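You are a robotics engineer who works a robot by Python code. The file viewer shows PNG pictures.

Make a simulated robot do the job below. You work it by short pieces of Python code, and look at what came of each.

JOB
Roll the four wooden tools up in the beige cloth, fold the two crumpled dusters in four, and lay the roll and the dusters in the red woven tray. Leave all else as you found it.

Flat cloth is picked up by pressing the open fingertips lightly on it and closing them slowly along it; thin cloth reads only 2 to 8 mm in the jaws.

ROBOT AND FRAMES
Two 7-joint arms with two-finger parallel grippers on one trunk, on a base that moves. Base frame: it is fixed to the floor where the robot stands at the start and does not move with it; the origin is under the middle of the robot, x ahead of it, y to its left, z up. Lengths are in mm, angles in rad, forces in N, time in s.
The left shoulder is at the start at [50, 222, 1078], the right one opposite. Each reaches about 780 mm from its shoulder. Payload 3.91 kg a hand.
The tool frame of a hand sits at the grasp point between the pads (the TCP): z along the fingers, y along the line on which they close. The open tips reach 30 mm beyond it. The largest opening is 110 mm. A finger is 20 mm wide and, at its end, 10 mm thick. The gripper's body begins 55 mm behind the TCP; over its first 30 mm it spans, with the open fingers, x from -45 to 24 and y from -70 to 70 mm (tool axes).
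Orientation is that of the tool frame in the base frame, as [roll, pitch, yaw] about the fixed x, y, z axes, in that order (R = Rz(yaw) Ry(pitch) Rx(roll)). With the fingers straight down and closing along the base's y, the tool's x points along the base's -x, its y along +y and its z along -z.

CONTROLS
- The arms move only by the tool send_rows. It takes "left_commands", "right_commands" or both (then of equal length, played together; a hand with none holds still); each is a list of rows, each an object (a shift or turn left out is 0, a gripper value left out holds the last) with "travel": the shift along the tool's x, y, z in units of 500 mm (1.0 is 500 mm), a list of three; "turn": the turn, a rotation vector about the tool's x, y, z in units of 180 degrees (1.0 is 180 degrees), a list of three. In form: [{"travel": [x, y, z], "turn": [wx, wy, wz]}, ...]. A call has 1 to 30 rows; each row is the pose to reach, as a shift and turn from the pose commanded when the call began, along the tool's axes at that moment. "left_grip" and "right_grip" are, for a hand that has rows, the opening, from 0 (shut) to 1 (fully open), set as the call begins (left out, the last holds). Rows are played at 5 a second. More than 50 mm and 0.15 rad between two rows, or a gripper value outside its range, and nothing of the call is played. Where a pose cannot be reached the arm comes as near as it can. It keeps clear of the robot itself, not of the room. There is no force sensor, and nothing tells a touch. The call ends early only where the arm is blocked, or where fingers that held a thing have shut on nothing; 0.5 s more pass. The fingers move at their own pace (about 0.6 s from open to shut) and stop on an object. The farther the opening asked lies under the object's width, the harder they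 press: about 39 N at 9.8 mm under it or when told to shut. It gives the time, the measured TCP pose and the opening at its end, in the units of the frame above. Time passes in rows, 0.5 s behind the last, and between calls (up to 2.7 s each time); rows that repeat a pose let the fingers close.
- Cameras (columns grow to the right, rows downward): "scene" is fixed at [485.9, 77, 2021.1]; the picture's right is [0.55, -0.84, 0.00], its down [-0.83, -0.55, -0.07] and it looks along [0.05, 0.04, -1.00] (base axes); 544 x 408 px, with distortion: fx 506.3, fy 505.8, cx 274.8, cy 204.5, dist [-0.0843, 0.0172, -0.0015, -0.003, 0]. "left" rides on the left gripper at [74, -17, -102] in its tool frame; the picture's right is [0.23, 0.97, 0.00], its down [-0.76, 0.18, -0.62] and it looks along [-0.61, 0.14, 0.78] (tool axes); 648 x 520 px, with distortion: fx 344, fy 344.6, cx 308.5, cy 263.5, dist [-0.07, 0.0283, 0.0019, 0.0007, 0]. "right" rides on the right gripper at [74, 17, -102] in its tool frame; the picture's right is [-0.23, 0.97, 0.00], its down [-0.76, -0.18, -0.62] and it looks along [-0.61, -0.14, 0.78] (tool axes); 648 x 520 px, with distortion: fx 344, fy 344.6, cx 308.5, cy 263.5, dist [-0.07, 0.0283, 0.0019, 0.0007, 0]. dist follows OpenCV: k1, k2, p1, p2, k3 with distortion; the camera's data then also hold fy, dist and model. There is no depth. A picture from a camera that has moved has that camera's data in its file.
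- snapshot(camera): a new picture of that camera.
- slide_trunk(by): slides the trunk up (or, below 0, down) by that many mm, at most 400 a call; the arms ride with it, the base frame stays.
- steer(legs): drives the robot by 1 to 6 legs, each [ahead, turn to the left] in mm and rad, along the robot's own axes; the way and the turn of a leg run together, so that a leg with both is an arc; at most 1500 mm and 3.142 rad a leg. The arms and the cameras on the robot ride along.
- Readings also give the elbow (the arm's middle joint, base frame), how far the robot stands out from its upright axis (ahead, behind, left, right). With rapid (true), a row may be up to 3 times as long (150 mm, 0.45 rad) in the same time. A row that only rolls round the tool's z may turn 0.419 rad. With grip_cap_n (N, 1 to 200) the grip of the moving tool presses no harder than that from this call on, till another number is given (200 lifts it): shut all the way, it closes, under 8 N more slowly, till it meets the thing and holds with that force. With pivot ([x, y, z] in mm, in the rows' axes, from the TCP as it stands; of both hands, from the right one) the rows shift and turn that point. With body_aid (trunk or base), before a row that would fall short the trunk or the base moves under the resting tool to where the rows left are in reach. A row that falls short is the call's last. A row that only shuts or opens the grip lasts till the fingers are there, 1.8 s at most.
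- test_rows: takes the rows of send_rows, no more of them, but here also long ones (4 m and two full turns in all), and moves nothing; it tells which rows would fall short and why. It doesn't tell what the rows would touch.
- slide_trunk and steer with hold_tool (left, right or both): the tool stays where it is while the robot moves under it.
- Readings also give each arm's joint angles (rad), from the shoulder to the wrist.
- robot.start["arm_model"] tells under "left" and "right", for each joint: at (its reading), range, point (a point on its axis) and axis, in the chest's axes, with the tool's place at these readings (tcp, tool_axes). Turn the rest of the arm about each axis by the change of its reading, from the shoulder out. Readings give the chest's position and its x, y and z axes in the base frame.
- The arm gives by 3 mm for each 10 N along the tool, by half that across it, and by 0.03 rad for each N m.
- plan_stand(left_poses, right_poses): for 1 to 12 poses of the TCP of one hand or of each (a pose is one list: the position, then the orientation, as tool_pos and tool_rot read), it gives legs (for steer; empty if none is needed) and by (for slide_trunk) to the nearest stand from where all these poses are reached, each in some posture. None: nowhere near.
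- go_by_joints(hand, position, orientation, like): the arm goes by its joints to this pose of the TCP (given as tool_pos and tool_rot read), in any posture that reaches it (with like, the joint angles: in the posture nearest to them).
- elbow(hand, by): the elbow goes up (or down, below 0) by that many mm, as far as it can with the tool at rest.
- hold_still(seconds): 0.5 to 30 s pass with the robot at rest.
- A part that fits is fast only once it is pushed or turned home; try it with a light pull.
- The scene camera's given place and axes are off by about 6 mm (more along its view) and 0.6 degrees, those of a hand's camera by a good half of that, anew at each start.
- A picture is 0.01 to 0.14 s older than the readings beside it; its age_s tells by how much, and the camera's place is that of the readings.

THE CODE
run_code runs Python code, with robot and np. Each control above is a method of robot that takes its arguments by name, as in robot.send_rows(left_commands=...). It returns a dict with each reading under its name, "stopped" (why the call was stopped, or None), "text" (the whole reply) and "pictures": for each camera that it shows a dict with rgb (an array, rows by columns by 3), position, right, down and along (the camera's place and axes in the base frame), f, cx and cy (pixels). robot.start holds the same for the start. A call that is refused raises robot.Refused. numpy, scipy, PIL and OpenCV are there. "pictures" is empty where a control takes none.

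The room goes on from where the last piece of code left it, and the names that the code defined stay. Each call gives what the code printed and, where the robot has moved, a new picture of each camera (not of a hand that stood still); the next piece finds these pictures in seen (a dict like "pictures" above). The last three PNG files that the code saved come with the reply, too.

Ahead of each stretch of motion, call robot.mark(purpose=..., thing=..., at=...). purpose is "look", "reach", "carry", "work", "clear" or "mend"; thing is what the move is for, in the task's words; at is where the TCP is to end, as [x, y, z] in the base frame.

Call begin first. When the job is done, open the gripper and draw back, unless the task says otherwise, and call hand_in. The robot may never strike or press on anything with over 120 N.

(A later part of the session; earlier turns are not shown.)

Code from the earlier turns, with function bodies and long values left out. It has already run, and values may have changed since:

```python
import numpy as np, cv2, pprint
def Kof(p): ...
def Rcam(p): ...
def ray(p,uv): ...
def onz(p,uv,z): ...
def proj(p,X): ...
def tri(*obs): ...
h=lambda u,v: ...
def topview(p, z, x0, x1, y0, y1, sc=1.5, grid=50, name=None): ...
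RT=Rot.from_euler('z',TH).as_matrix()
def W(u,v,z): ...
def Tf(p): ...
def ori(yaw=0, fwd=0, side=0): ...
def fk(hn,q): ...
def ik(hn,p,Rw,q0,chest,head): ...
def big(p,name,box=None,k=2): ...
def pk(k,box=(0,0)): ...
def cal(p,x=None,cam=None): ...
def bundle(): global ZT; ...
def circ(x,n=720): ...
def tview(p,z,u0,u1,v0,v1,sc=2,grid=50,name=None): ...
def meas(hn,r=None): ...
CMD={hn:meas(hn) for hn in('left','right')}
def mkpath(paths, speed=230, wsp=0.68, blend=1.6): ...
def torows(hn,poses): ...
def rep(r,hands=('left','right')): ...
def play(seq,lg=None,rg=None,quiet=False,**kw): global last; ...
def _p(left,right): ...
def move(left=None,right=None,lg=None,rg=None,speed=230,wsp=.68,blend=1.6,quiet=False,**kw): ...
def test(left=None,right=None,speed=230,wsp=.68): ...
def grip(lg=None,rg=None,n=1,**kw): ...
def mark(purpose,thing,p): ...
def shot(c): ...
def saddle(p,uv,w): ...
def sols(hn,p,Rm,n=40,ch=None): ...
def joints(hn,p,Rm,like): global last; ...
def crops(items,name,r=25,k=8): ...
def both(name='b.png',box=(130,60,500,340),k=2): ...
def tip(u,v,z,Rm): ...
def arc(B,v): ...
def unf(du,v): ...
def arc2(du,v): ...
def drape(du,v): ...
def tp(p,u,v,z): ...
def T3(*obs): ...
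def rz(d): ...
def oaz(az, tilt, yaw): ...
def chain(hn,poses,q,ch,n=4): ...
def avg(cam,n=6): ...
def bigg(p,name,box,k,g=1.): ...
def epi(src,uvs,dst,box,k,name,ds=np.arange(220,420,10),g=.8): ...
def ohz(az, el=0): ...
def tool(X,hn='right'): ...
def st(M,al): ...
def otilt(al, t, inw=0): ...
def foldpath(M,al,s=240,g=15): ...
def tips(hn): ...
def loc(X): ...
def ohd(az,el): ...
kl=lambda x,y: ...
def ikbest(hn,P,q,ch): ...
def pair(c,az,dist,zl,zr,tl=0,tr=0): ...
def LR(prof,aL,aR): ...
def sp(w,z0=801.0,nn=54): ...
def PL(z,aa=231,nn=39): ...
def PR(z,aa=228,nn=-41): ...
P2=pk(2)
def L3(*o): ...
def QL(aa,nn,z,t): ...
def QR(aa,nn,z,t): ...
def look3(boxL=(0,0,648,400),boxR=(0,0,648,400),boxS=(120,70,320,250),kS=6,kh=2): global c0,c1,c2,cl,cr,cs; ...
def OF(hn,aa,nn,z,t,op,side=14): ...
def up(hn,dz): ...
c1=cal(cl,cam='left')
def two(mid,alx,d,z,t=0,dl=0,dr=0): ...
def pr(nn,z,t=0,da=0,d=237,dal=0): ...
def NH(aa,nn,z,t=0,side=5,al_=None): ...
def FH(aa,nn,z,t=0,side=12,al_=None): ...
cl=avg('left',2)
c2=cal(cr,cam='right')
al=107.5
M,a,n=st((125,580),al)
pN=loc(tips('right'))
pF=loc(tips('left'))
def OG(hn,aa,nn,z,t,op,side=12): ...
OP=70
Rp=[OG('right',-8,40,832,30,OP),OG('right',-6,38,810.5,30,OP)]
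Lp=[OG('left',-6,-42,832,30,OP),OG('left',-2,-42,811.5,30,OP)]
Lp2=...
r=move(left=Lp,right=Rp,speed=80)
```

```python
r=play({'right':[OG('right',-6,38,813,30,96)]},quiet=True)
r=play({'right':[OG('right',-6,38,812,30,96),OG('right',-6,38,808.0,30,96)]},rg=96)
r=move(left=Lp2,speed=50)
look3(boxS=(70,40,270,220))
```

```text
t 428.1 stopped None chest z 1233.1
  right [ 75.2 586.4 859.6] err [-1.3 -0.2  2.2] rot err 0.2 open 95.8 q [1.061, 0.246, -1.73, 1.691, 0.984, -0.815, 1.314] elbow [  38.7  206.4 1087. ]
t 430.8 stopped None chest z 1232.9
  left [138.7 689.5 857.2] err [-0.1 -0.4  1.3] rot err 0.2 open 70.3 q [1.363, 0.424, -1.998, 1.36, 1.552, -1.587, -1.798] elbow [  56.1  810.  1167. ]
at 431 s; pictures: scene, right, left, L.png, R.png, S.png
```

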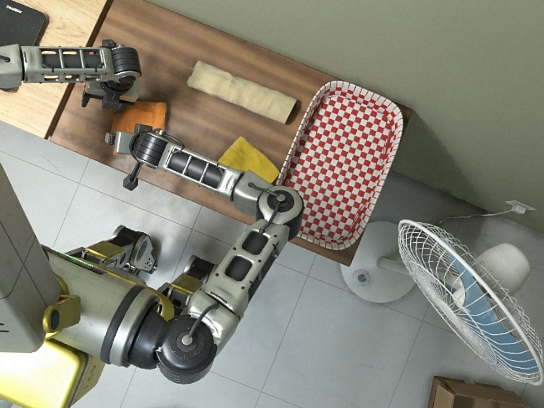

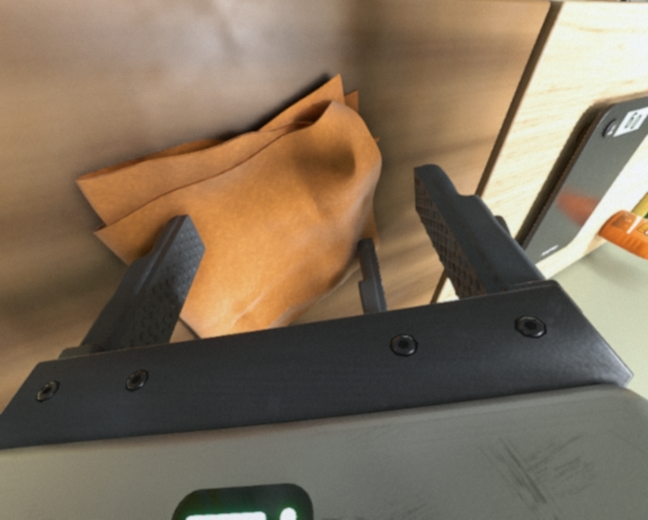

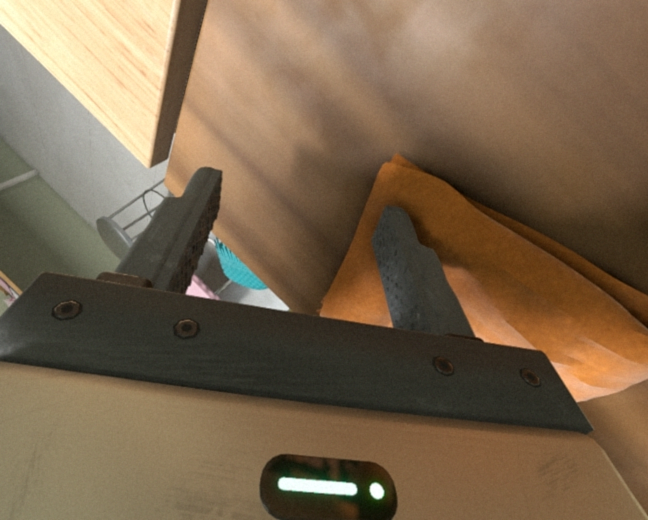

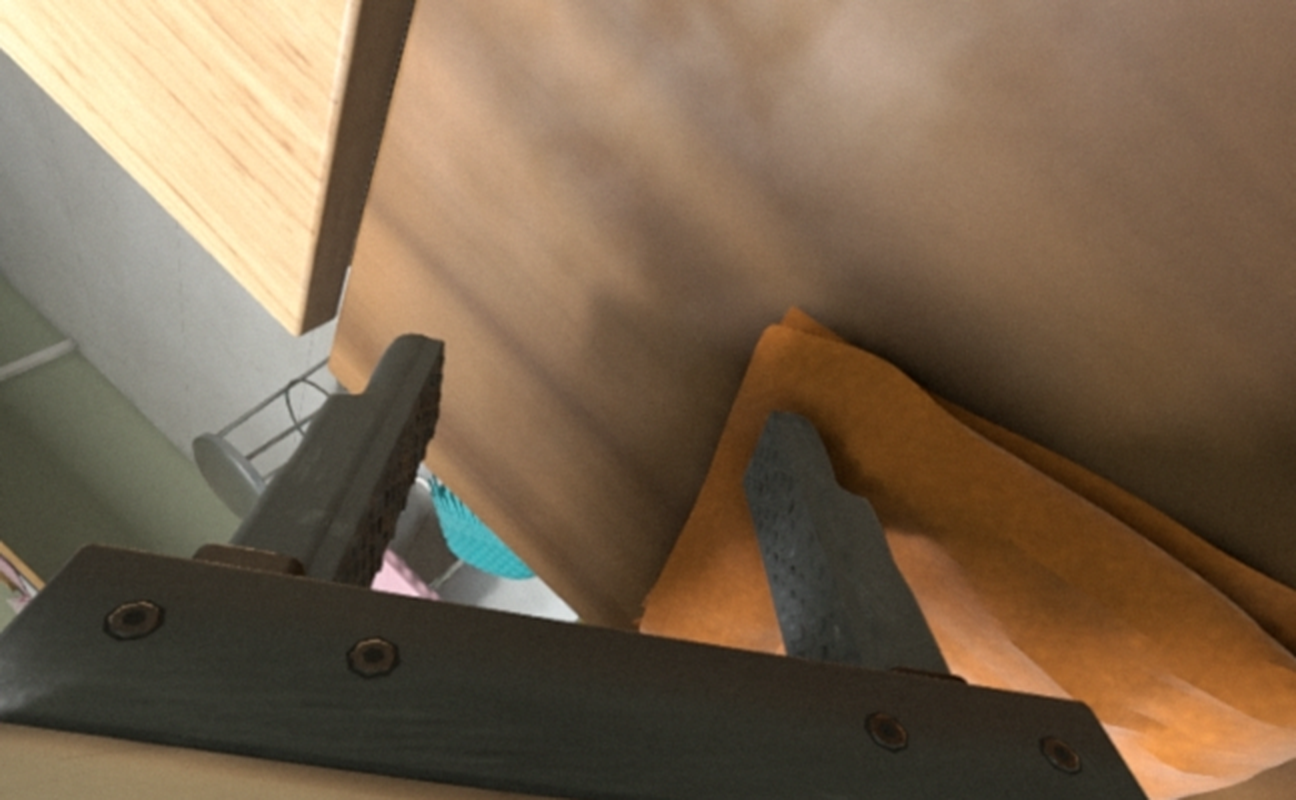

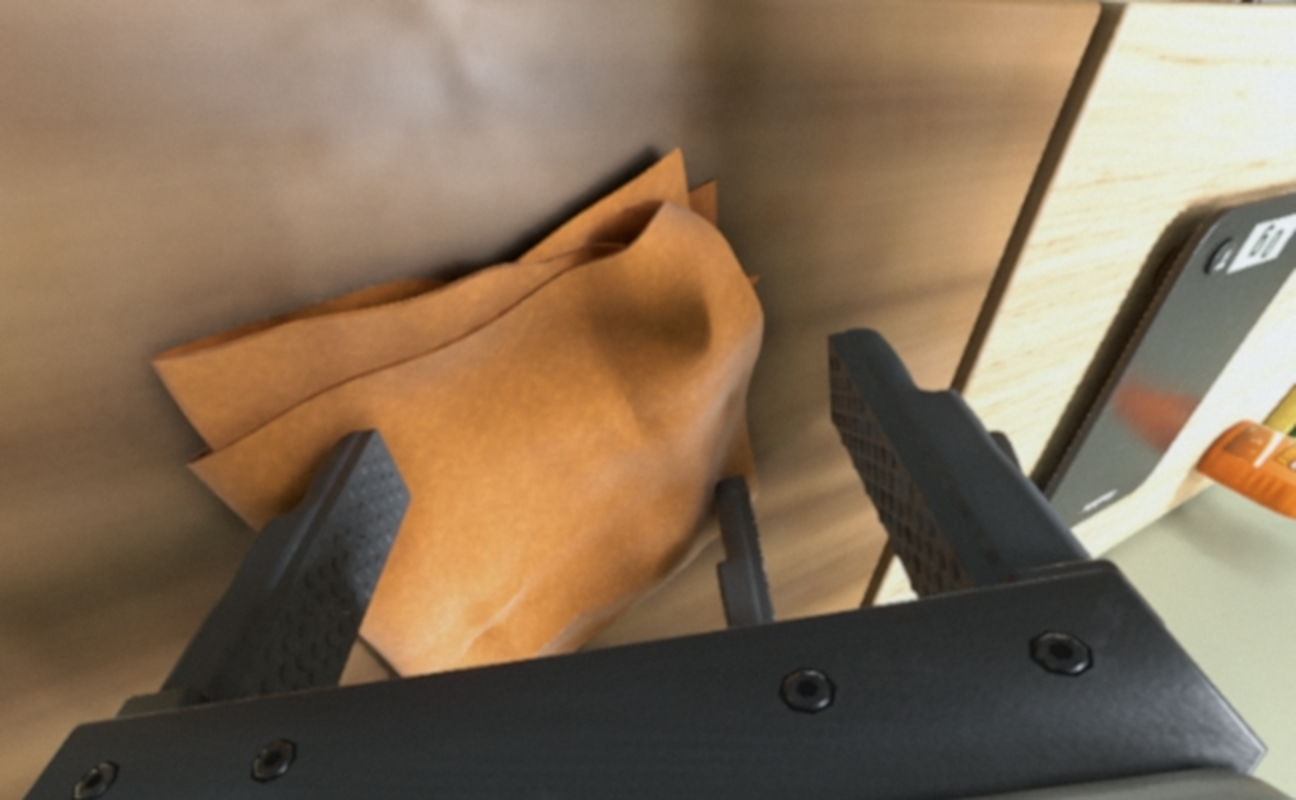

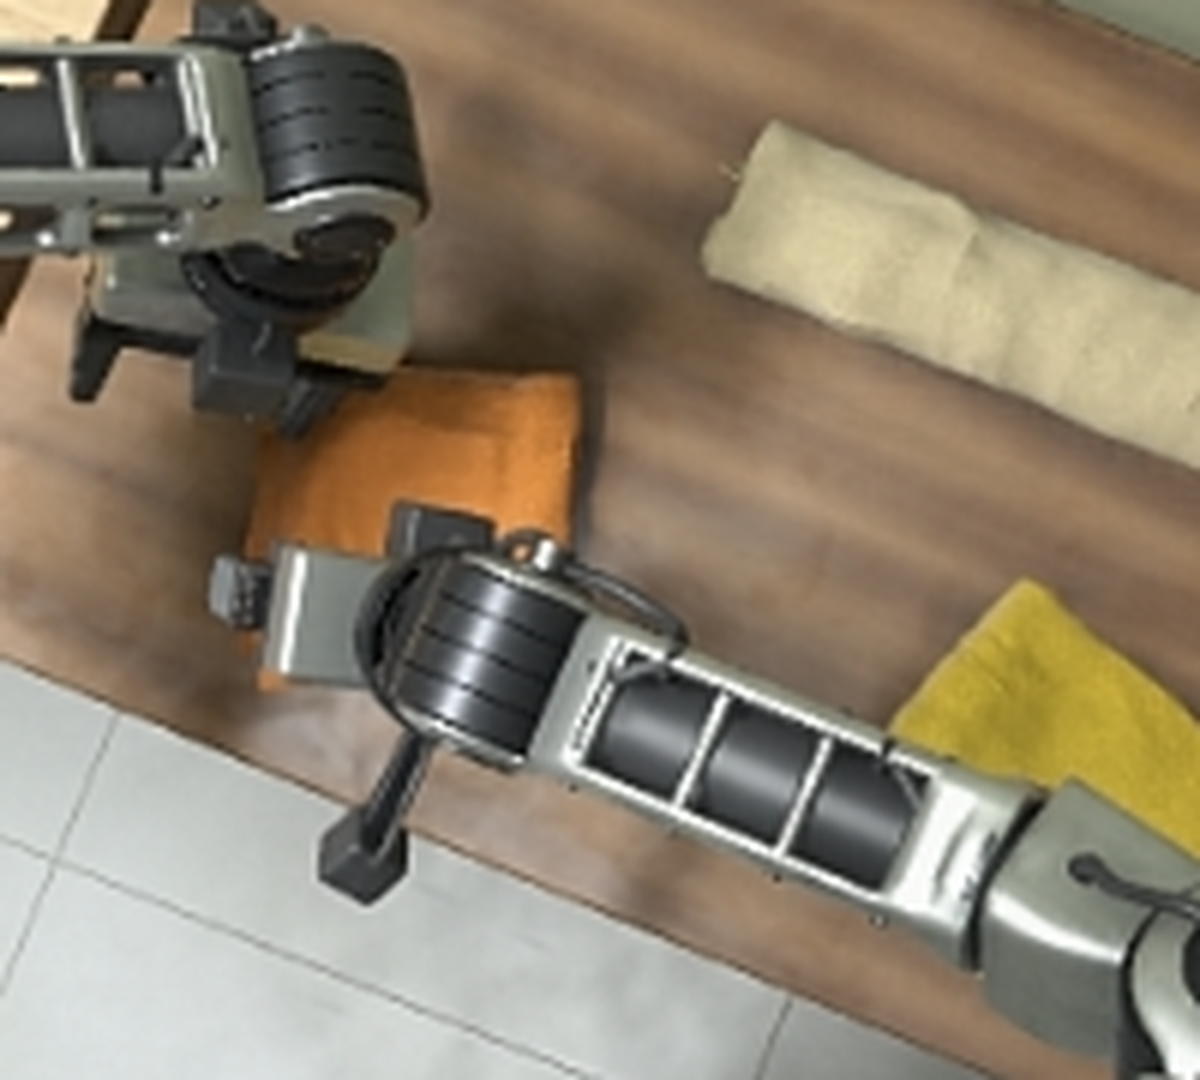

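```python
cr=avg('right',6); c2=cal(cr,cam='right'); cl=avg('left',6); c1=cal(cl,cam='left')
bigg(cr,'R.png',(230,55,420,270),6,.8); bigg(cl,'L.png',(300,130,560,340),5,.7)
for q in [(665,200),(763,320),(625,245),(600,320)]:
    print(q,[loc(Tf(onz(c2,P2(*q),z))) for z in (810,820,830)])
```

```text
(665, 200) [array([ 75.3,  65.3, 810. ]), array([ 69.5,  70.8, 820. ]), array([ 63.6,  76.3, 830. ])]
(763, 320) [array([ 99.8,  19.3, 810. ]), array([ 92.1,  28.3, 820. ]), array([ 84.4,  37.3, 830. ])]
(625, 245) [array([ 63.1,  60.1, 810. ]), array([ 58.2,  66. , 820. ]), array([ 53.3,  71.9, 830. ])]
(600, 320) [array([ 52.3,  45.8, 810. ]), array([ 48.2,  52.8, 820. ]), array([ 44.1,  59.8, 830. ])]
at 431 s; pictures: R.png, L.png
```

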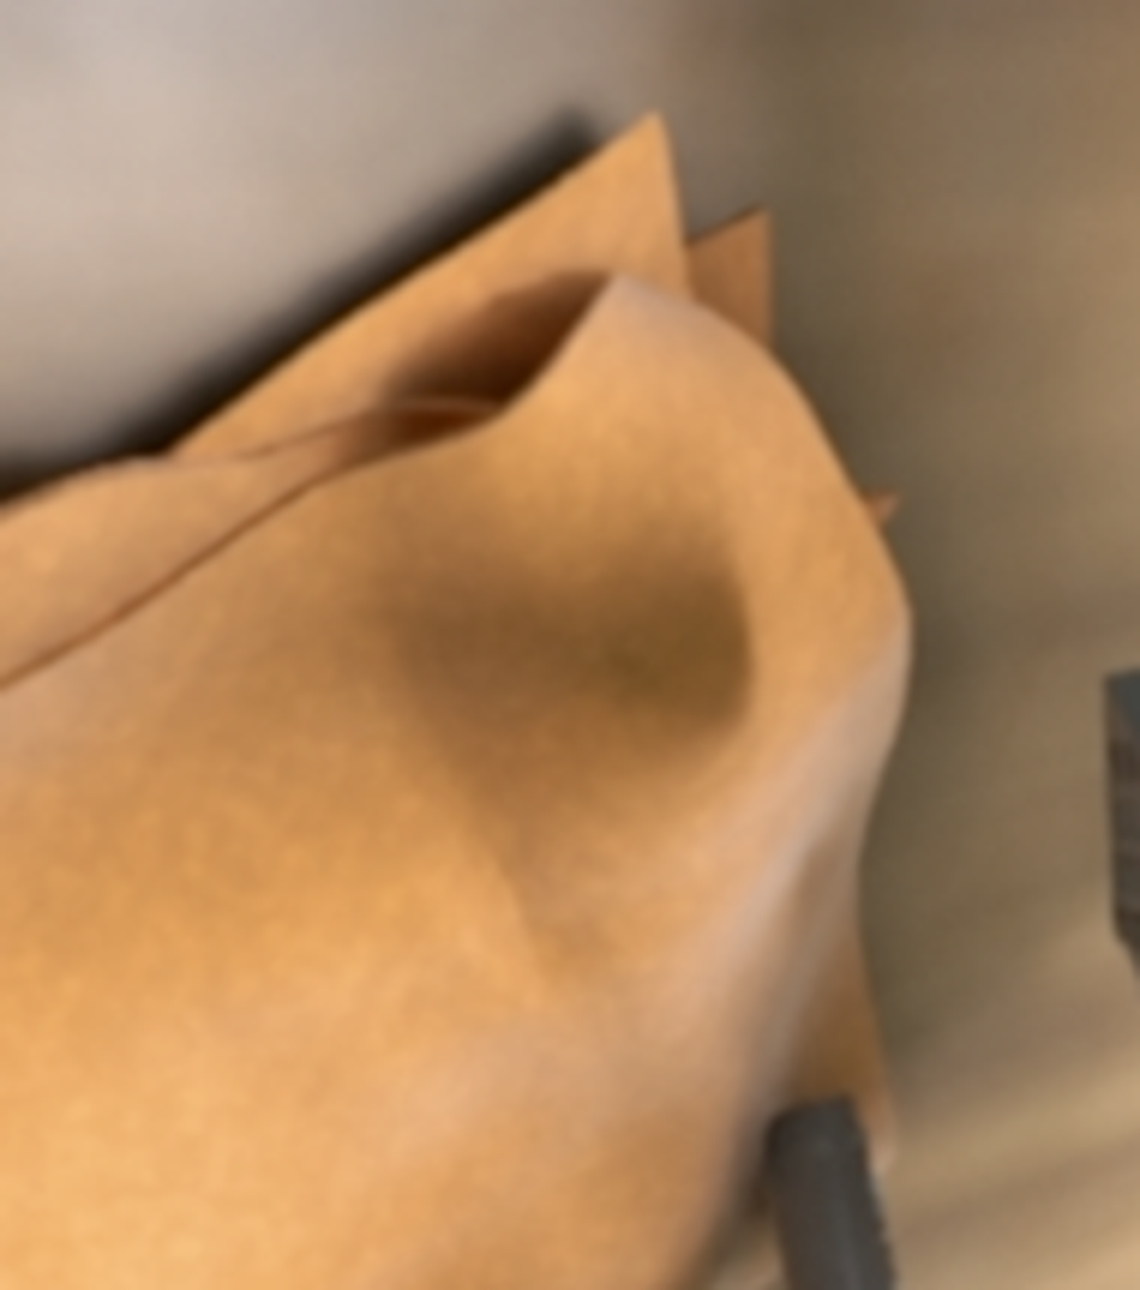

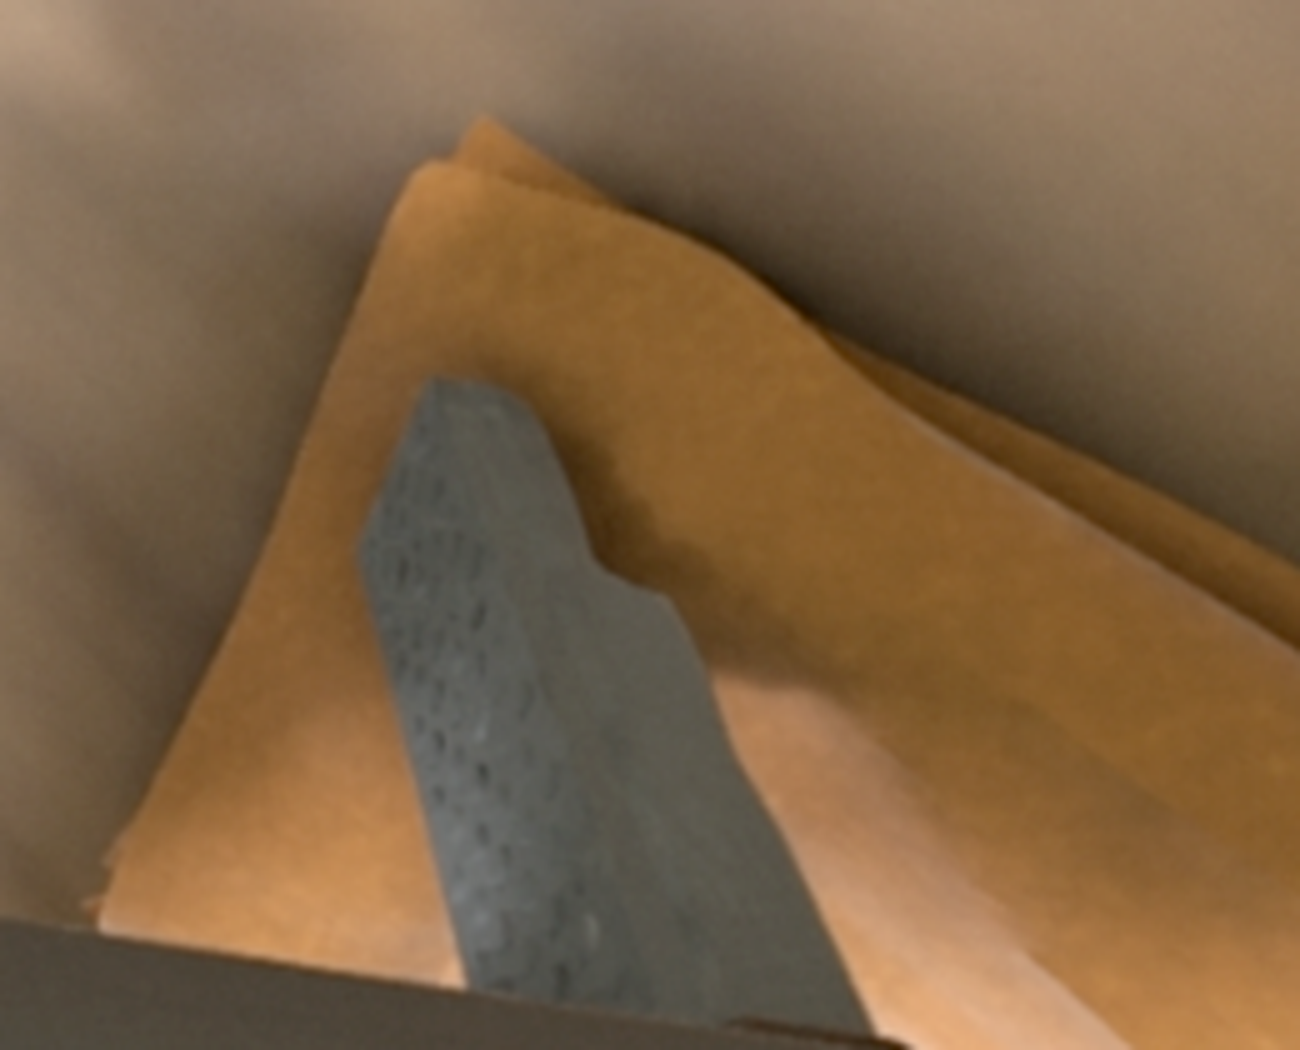

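```python
Rp=[OG('right',x,nn,z,30,96) for x,nn,z in [(-4,38,817),(25,38,821),(55,39,823),(76,40,819),(81,40,811.5)]]
r=test(right=Rp); print(r['text'][:200]); assert 'every row is in reach' in r['text']
mark('work','orange duster',Rp[-1][0])
r=move(right=Rp,speed=60)
look3(boxS=(70,40,270,220))
```

```text
4 rows: every row is in reach
every row is in reach
t 433.1 stopped None chest z 1232.5
  right [ 47.5 668.9 861.8] err [-1.  -0.1  0.9] rot err 0.1 open 95.9 q [1.025, -0.016, -1.726, 1.527, 0.916, -0.873, 1.428] elbow [  36.5  285.2 1075. ]
at 433 s; pictures: scene, right, L.png, R.png, S.png
```

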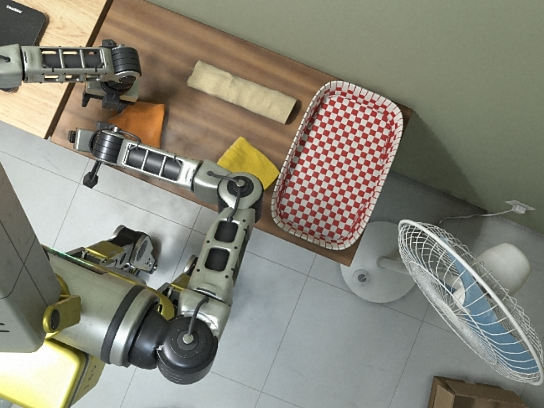

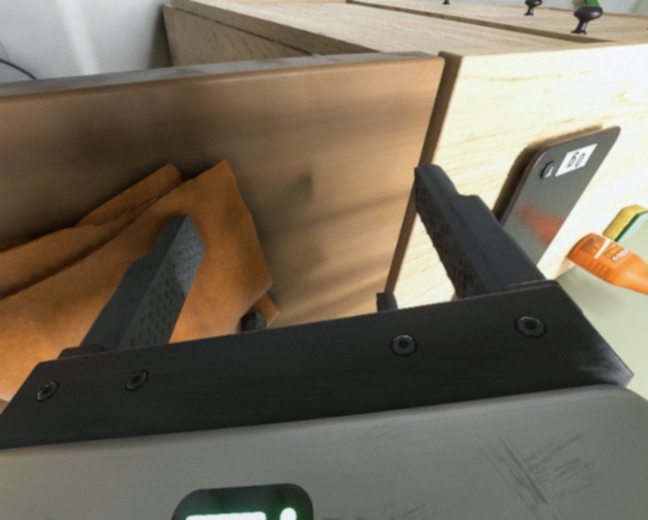

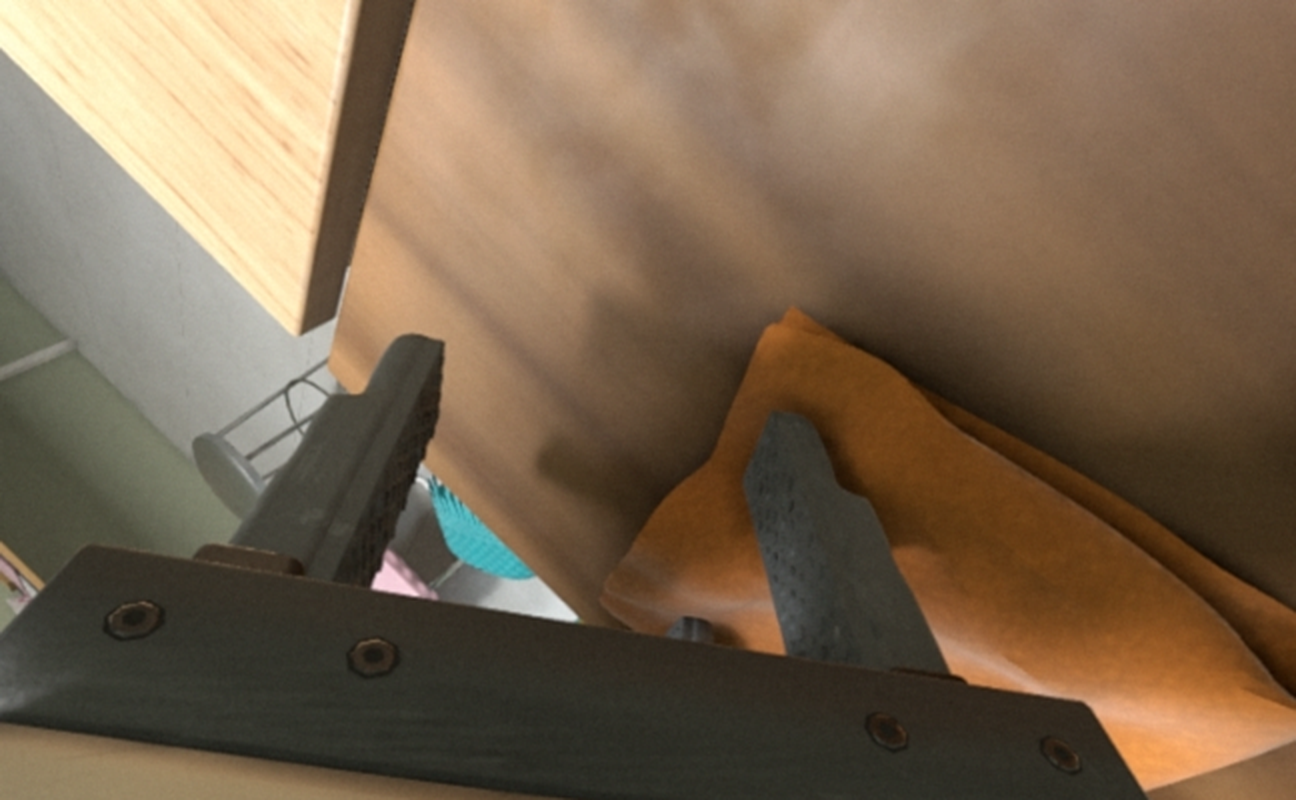

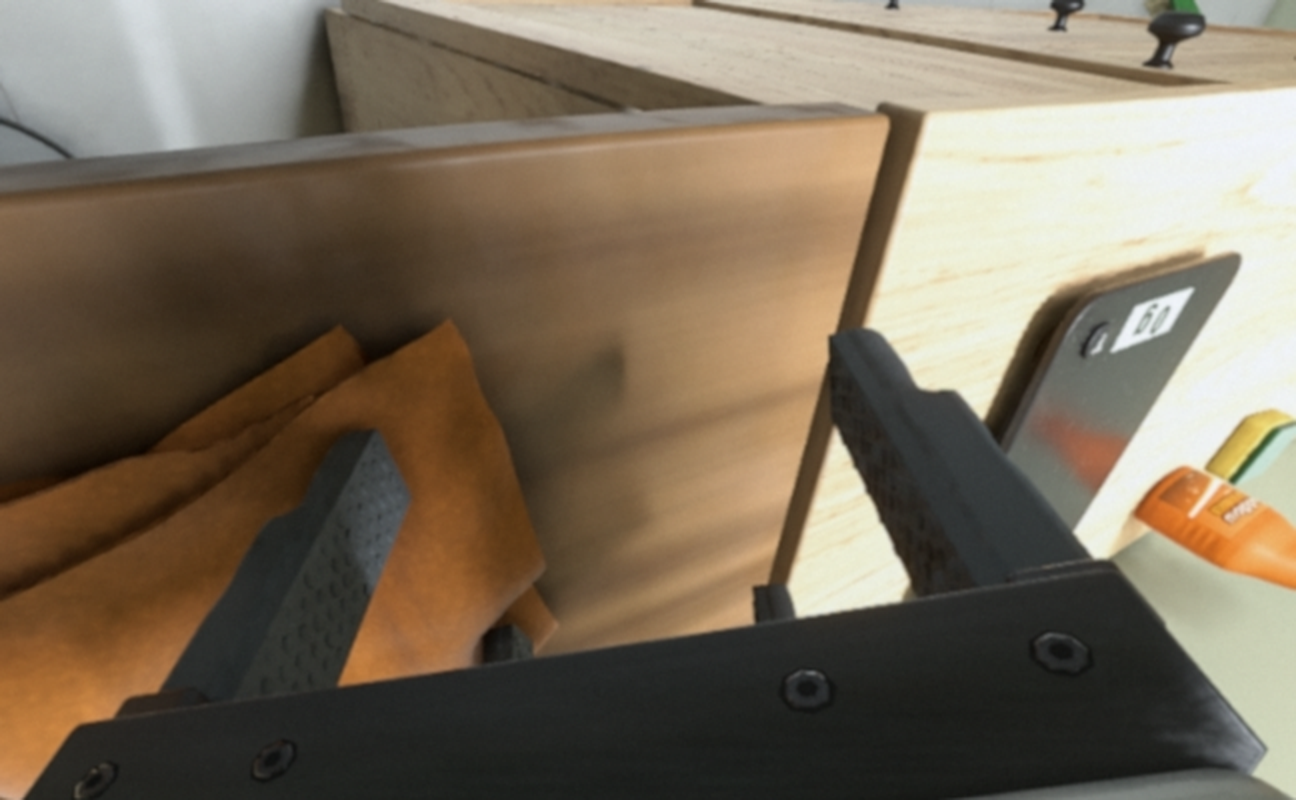

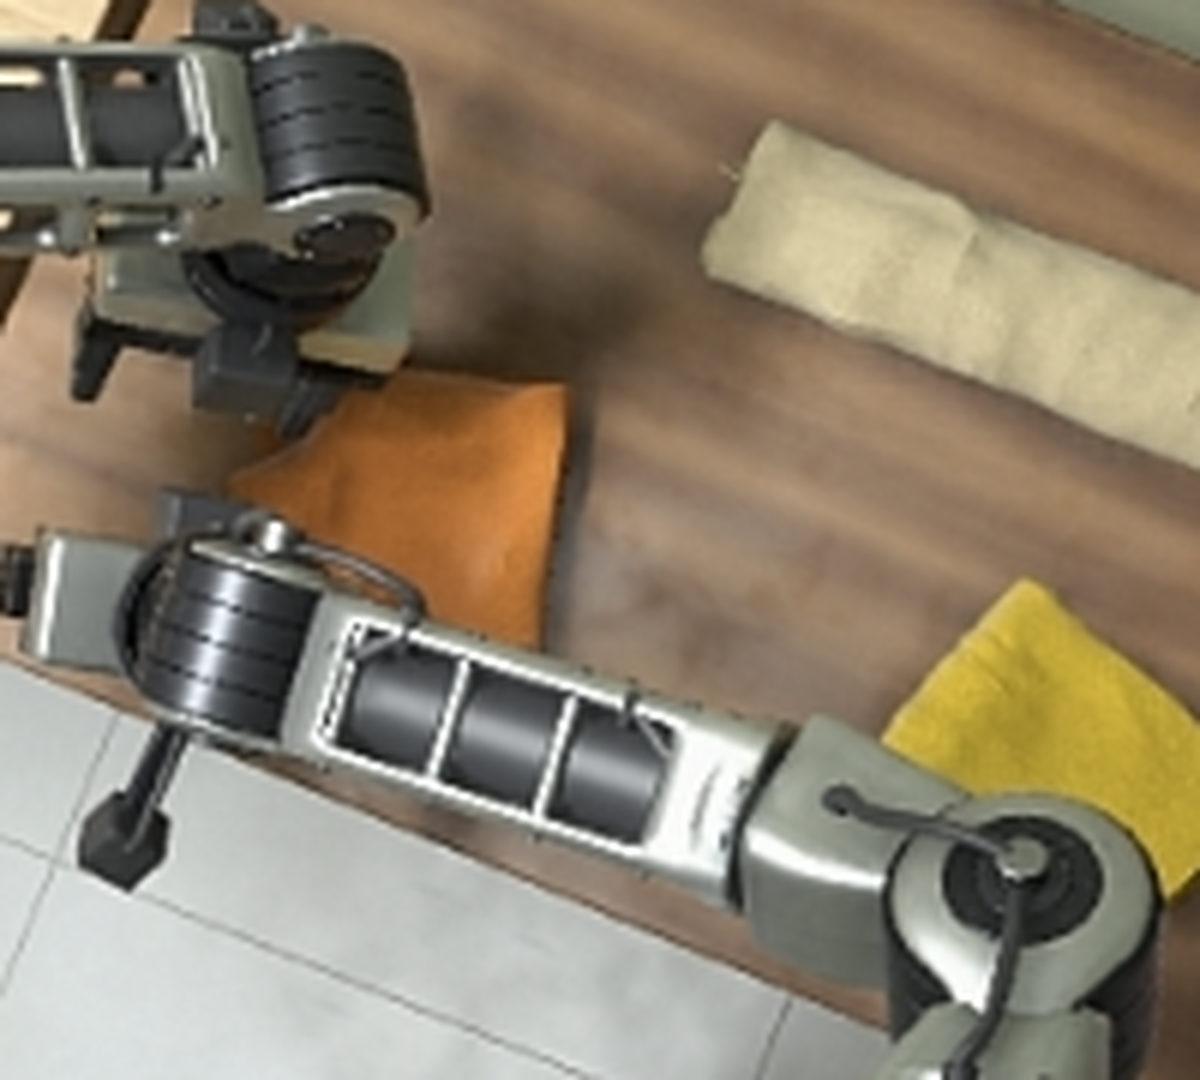

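```python
Lp=[up('left',35),tip(135,710,900,otilt(50,-10,-15)),tip(120,720,940,otilt(92,0,-22))]
Rp=[up('right',35),tip(110,580,905,otilt(215,15,-5)),tip(285,408,915,otilt(270,0,0))]
r=test(left=Lp,right=Rp); print(r['text'][:300]); assert 'every row is in reach' in r['text']
mark('reach','roll',Rp[-1][0])
r=move(left=Lp,right=Rp,speed=200)
look3(boxS=(70,40,330,250),kS=5)
```

```text
15 rows: every row is in reach
every row is in reach
t 436.6 stopped None chest z 1231.9
  left [119.2 731.4 968. ] err [-0.4  0.1  0.2] rot err 0.2 open 70.4 q [1.443, 1.237, -1.724, 1.97, 1.726, -1.077, -0.894] elbow [-100.8  979.6 1214. ]
  right [284.3 407.3 944.9] err [-0.7 -0.7 -0.1] rot err 0.4 open 95.9 q [1.429, 0.218, -1.672, 1.019, 1.529, -1.388, -0.759] elbow [  75.9  214.5 1189. ]
at 437 s; pictures: scene, right, left, L.png, R.png, S.png
```

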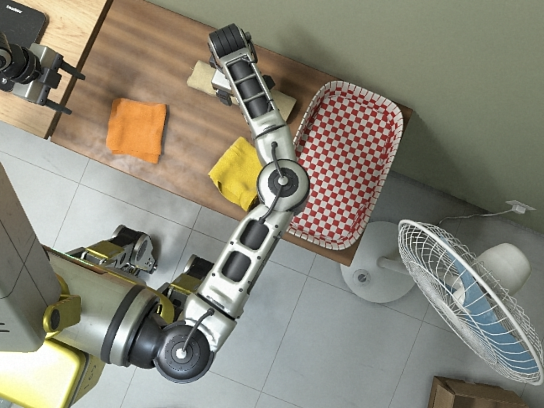

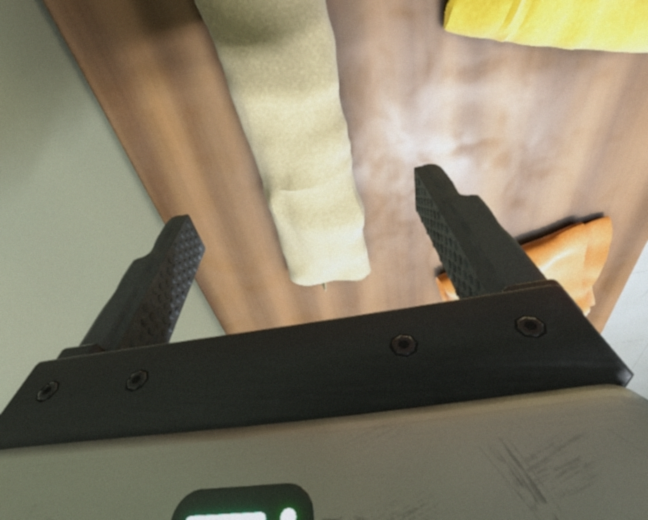

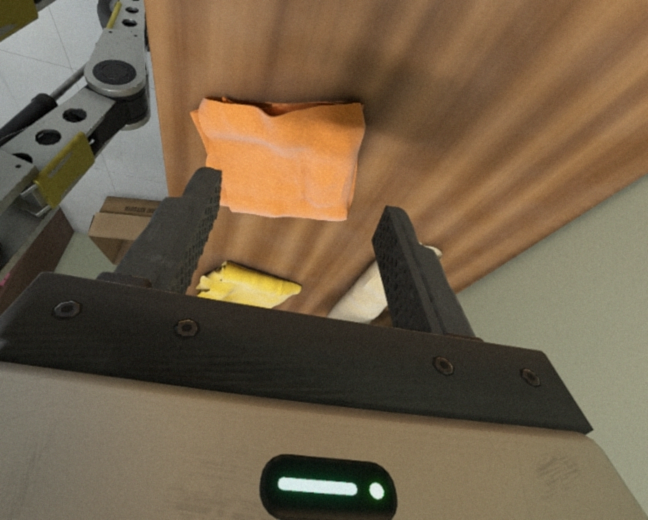

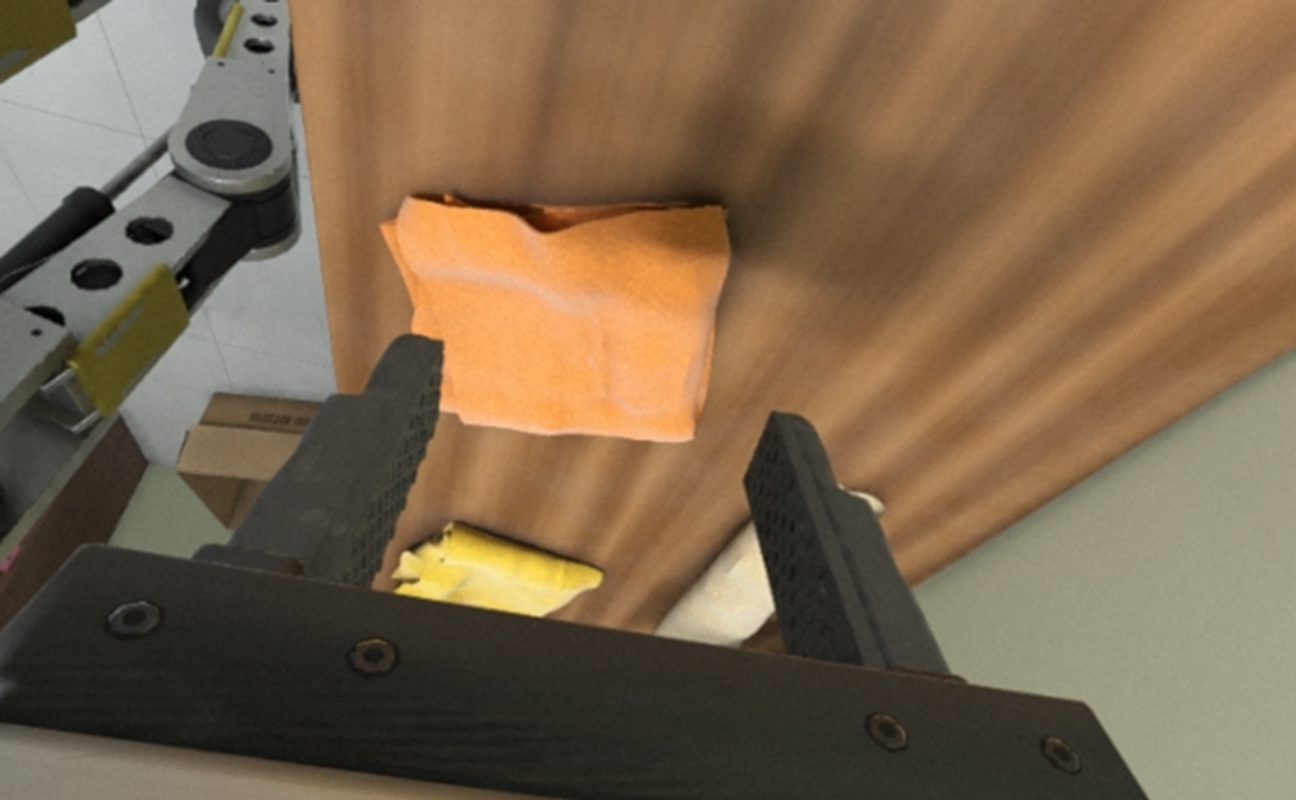

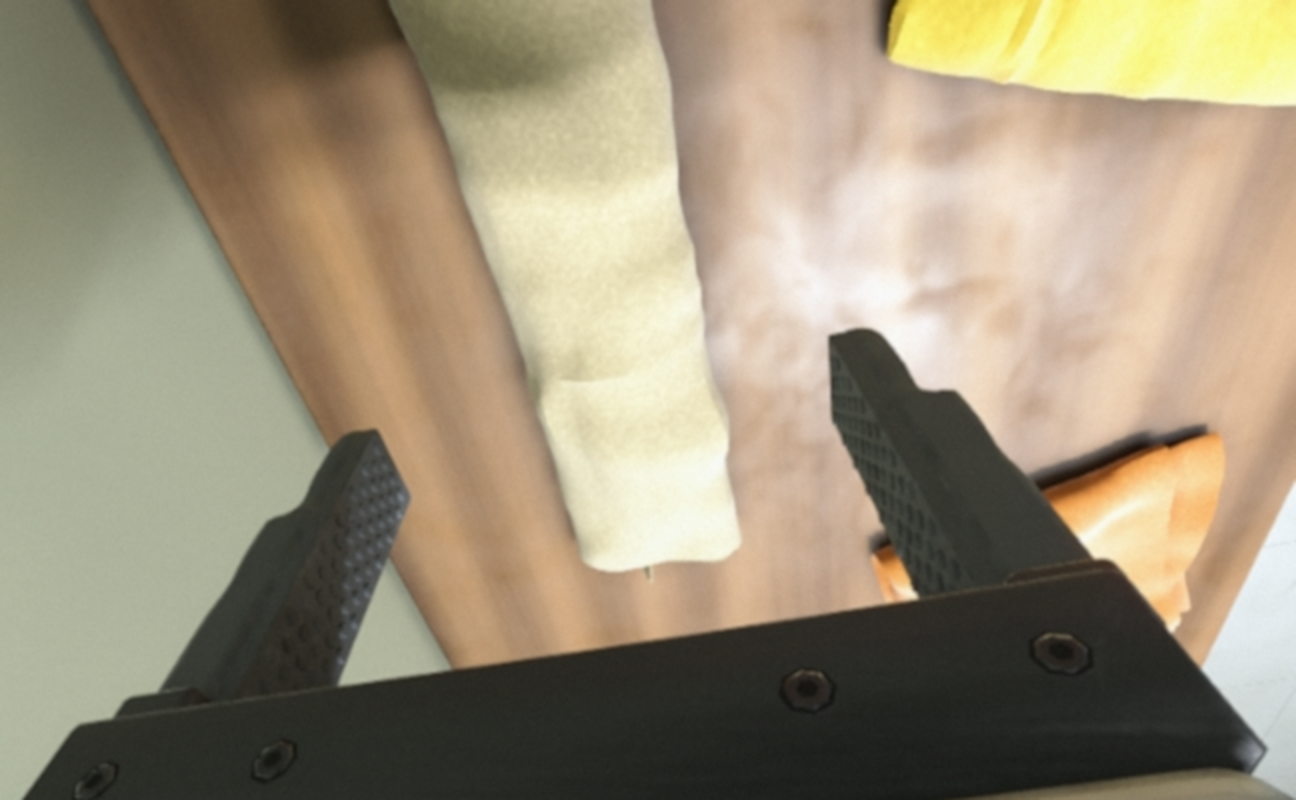

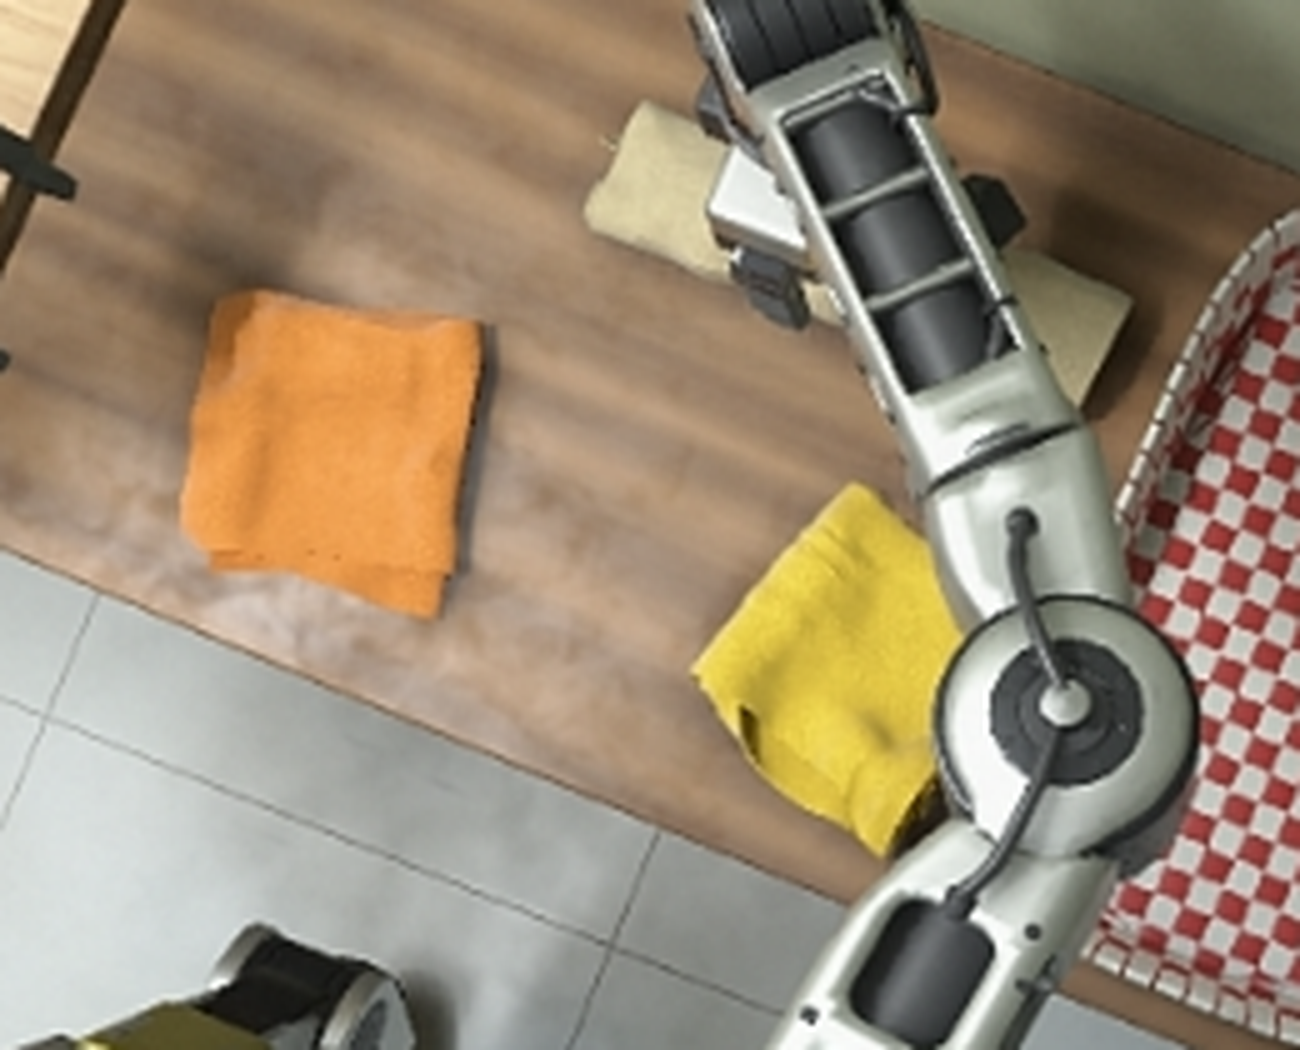

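```python
for q in [(400,20),(460,175),(525,370),(582,555),(660,20),(680,190),(705,340),(740,540)]:
    print(q,Tf(onz(c2,P2(*q),826)))
cs=avg('scene',8); c0=cal(cs,cam='scene')
_=tview(c0,806,-10,420,-20,270,3,25,'TT.png')
def RL(u,v,z,t=0,al_=180): return tip(u,v,z,otilt(al_,t,0))   # al=180: t>0 leans fingers to az 90 (left)
path=[tip(289,402,802.5,otilt(270,0,0)),tip(289,402,860,otilt(270,0,0)),RL(260,300,915,-10,235),RL(205,130,915,-40),RL(202,100,880,-45),RL(202,125,850,-38),RL(202,155,825,-20),RL(202,177,807,0)]
r=test(right=path); print(r['text'][:400])
```

```text
(400, 20) [318.8 326.8 826. ]
(460, 175) [316.7 366.4 826. ]
(525, 370) [316.9 430.6 826. ]
(582, 555) [319.1 516.8 826. ]
(660, 20) [252.6 342.5 826. ]
(680, 190) [254.7 385.1 826. ]
(705, 340) [254.6 433.6 826. ]
(740, 540) [253.4 523.4 826. ]
25 rows: every row is in reach
every row is in reach
at 437 s; pictures: scene, TT.png
```

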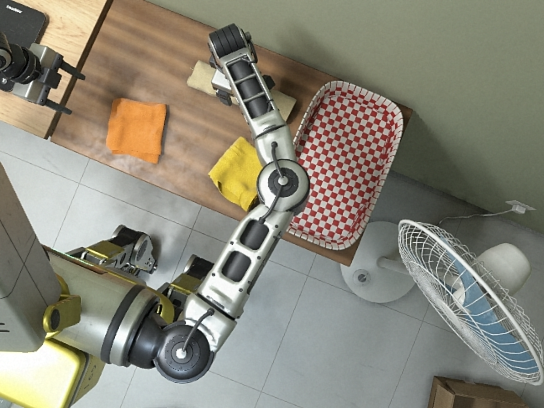

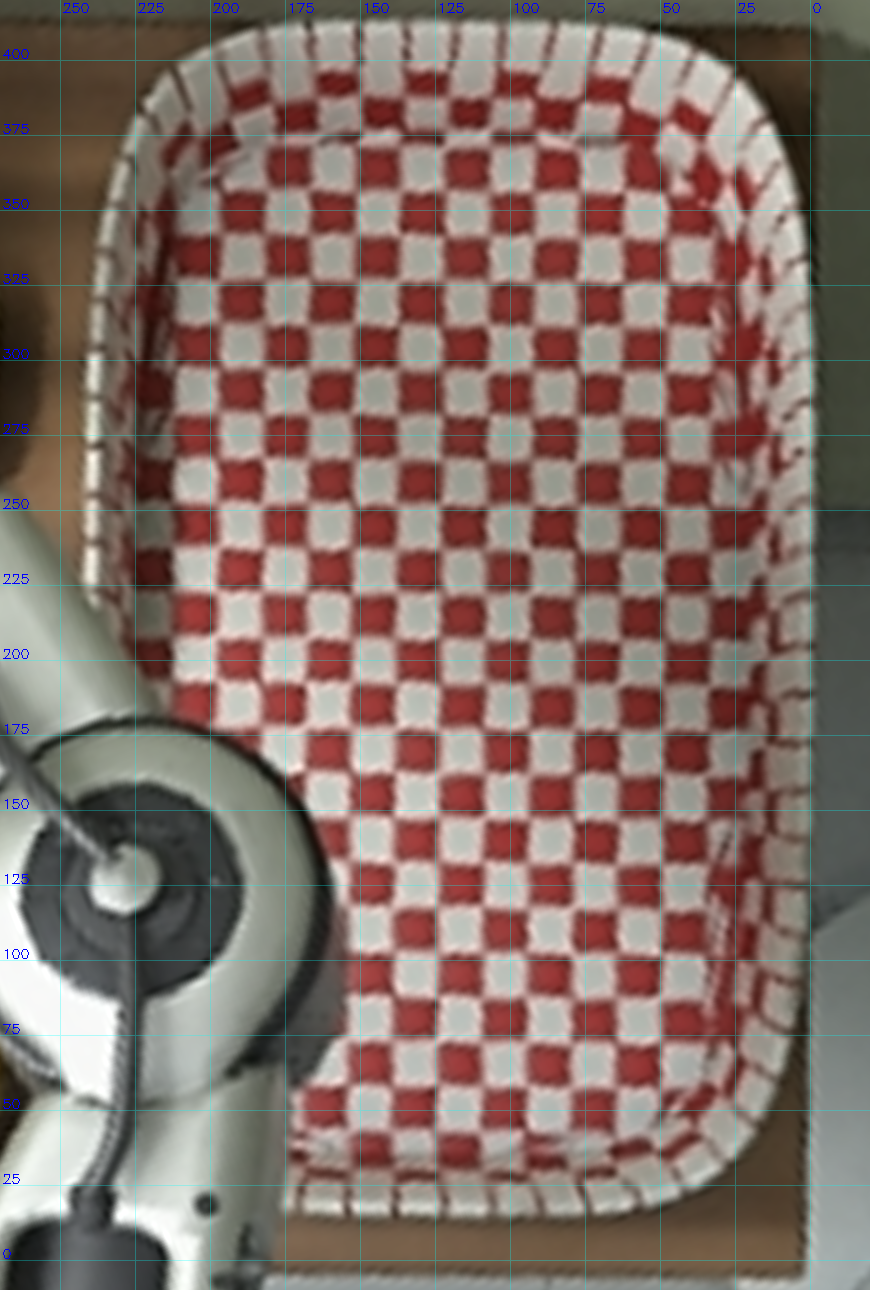

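```python
oRo=otilt(270,0,0)
mark('reach','roll',tip(286.5,403,803,oRo)[0])
r=move(right=[tip(286.5,403,860,oRo),tip(286.5,403,803,oRo)],rg=82,speed=110)
r=grip(rg=0,grip_cap_n=12,n=5)
look3(boxS=(150,20,420,270),kS=4)
```

```text
t 438.4 stopped None chest z 1232.4
  right [285.4 402.6 832.7] err [-1.1 -0.4 -0.3] rot err 0.2 open 82.0 q [1.229, 0.093, -1.724, 0.723, 1.473, -1.201, -0.895] elbow [  64.8  252.3 1130. ]
t 441.8 stopped None chest z 1232.4
  right [285.7 402.4 833.5] err [-0.8 -0.6  0.5] rot err 0.3 open 48.6 q [1.23, 0.094, -1.724, 0.726, 1.471, -1.201, -0.894] elbow [  64.6  251.3 1130. ]
at 442 s; pictures: scene, right, L.png, R.png, S.png
```

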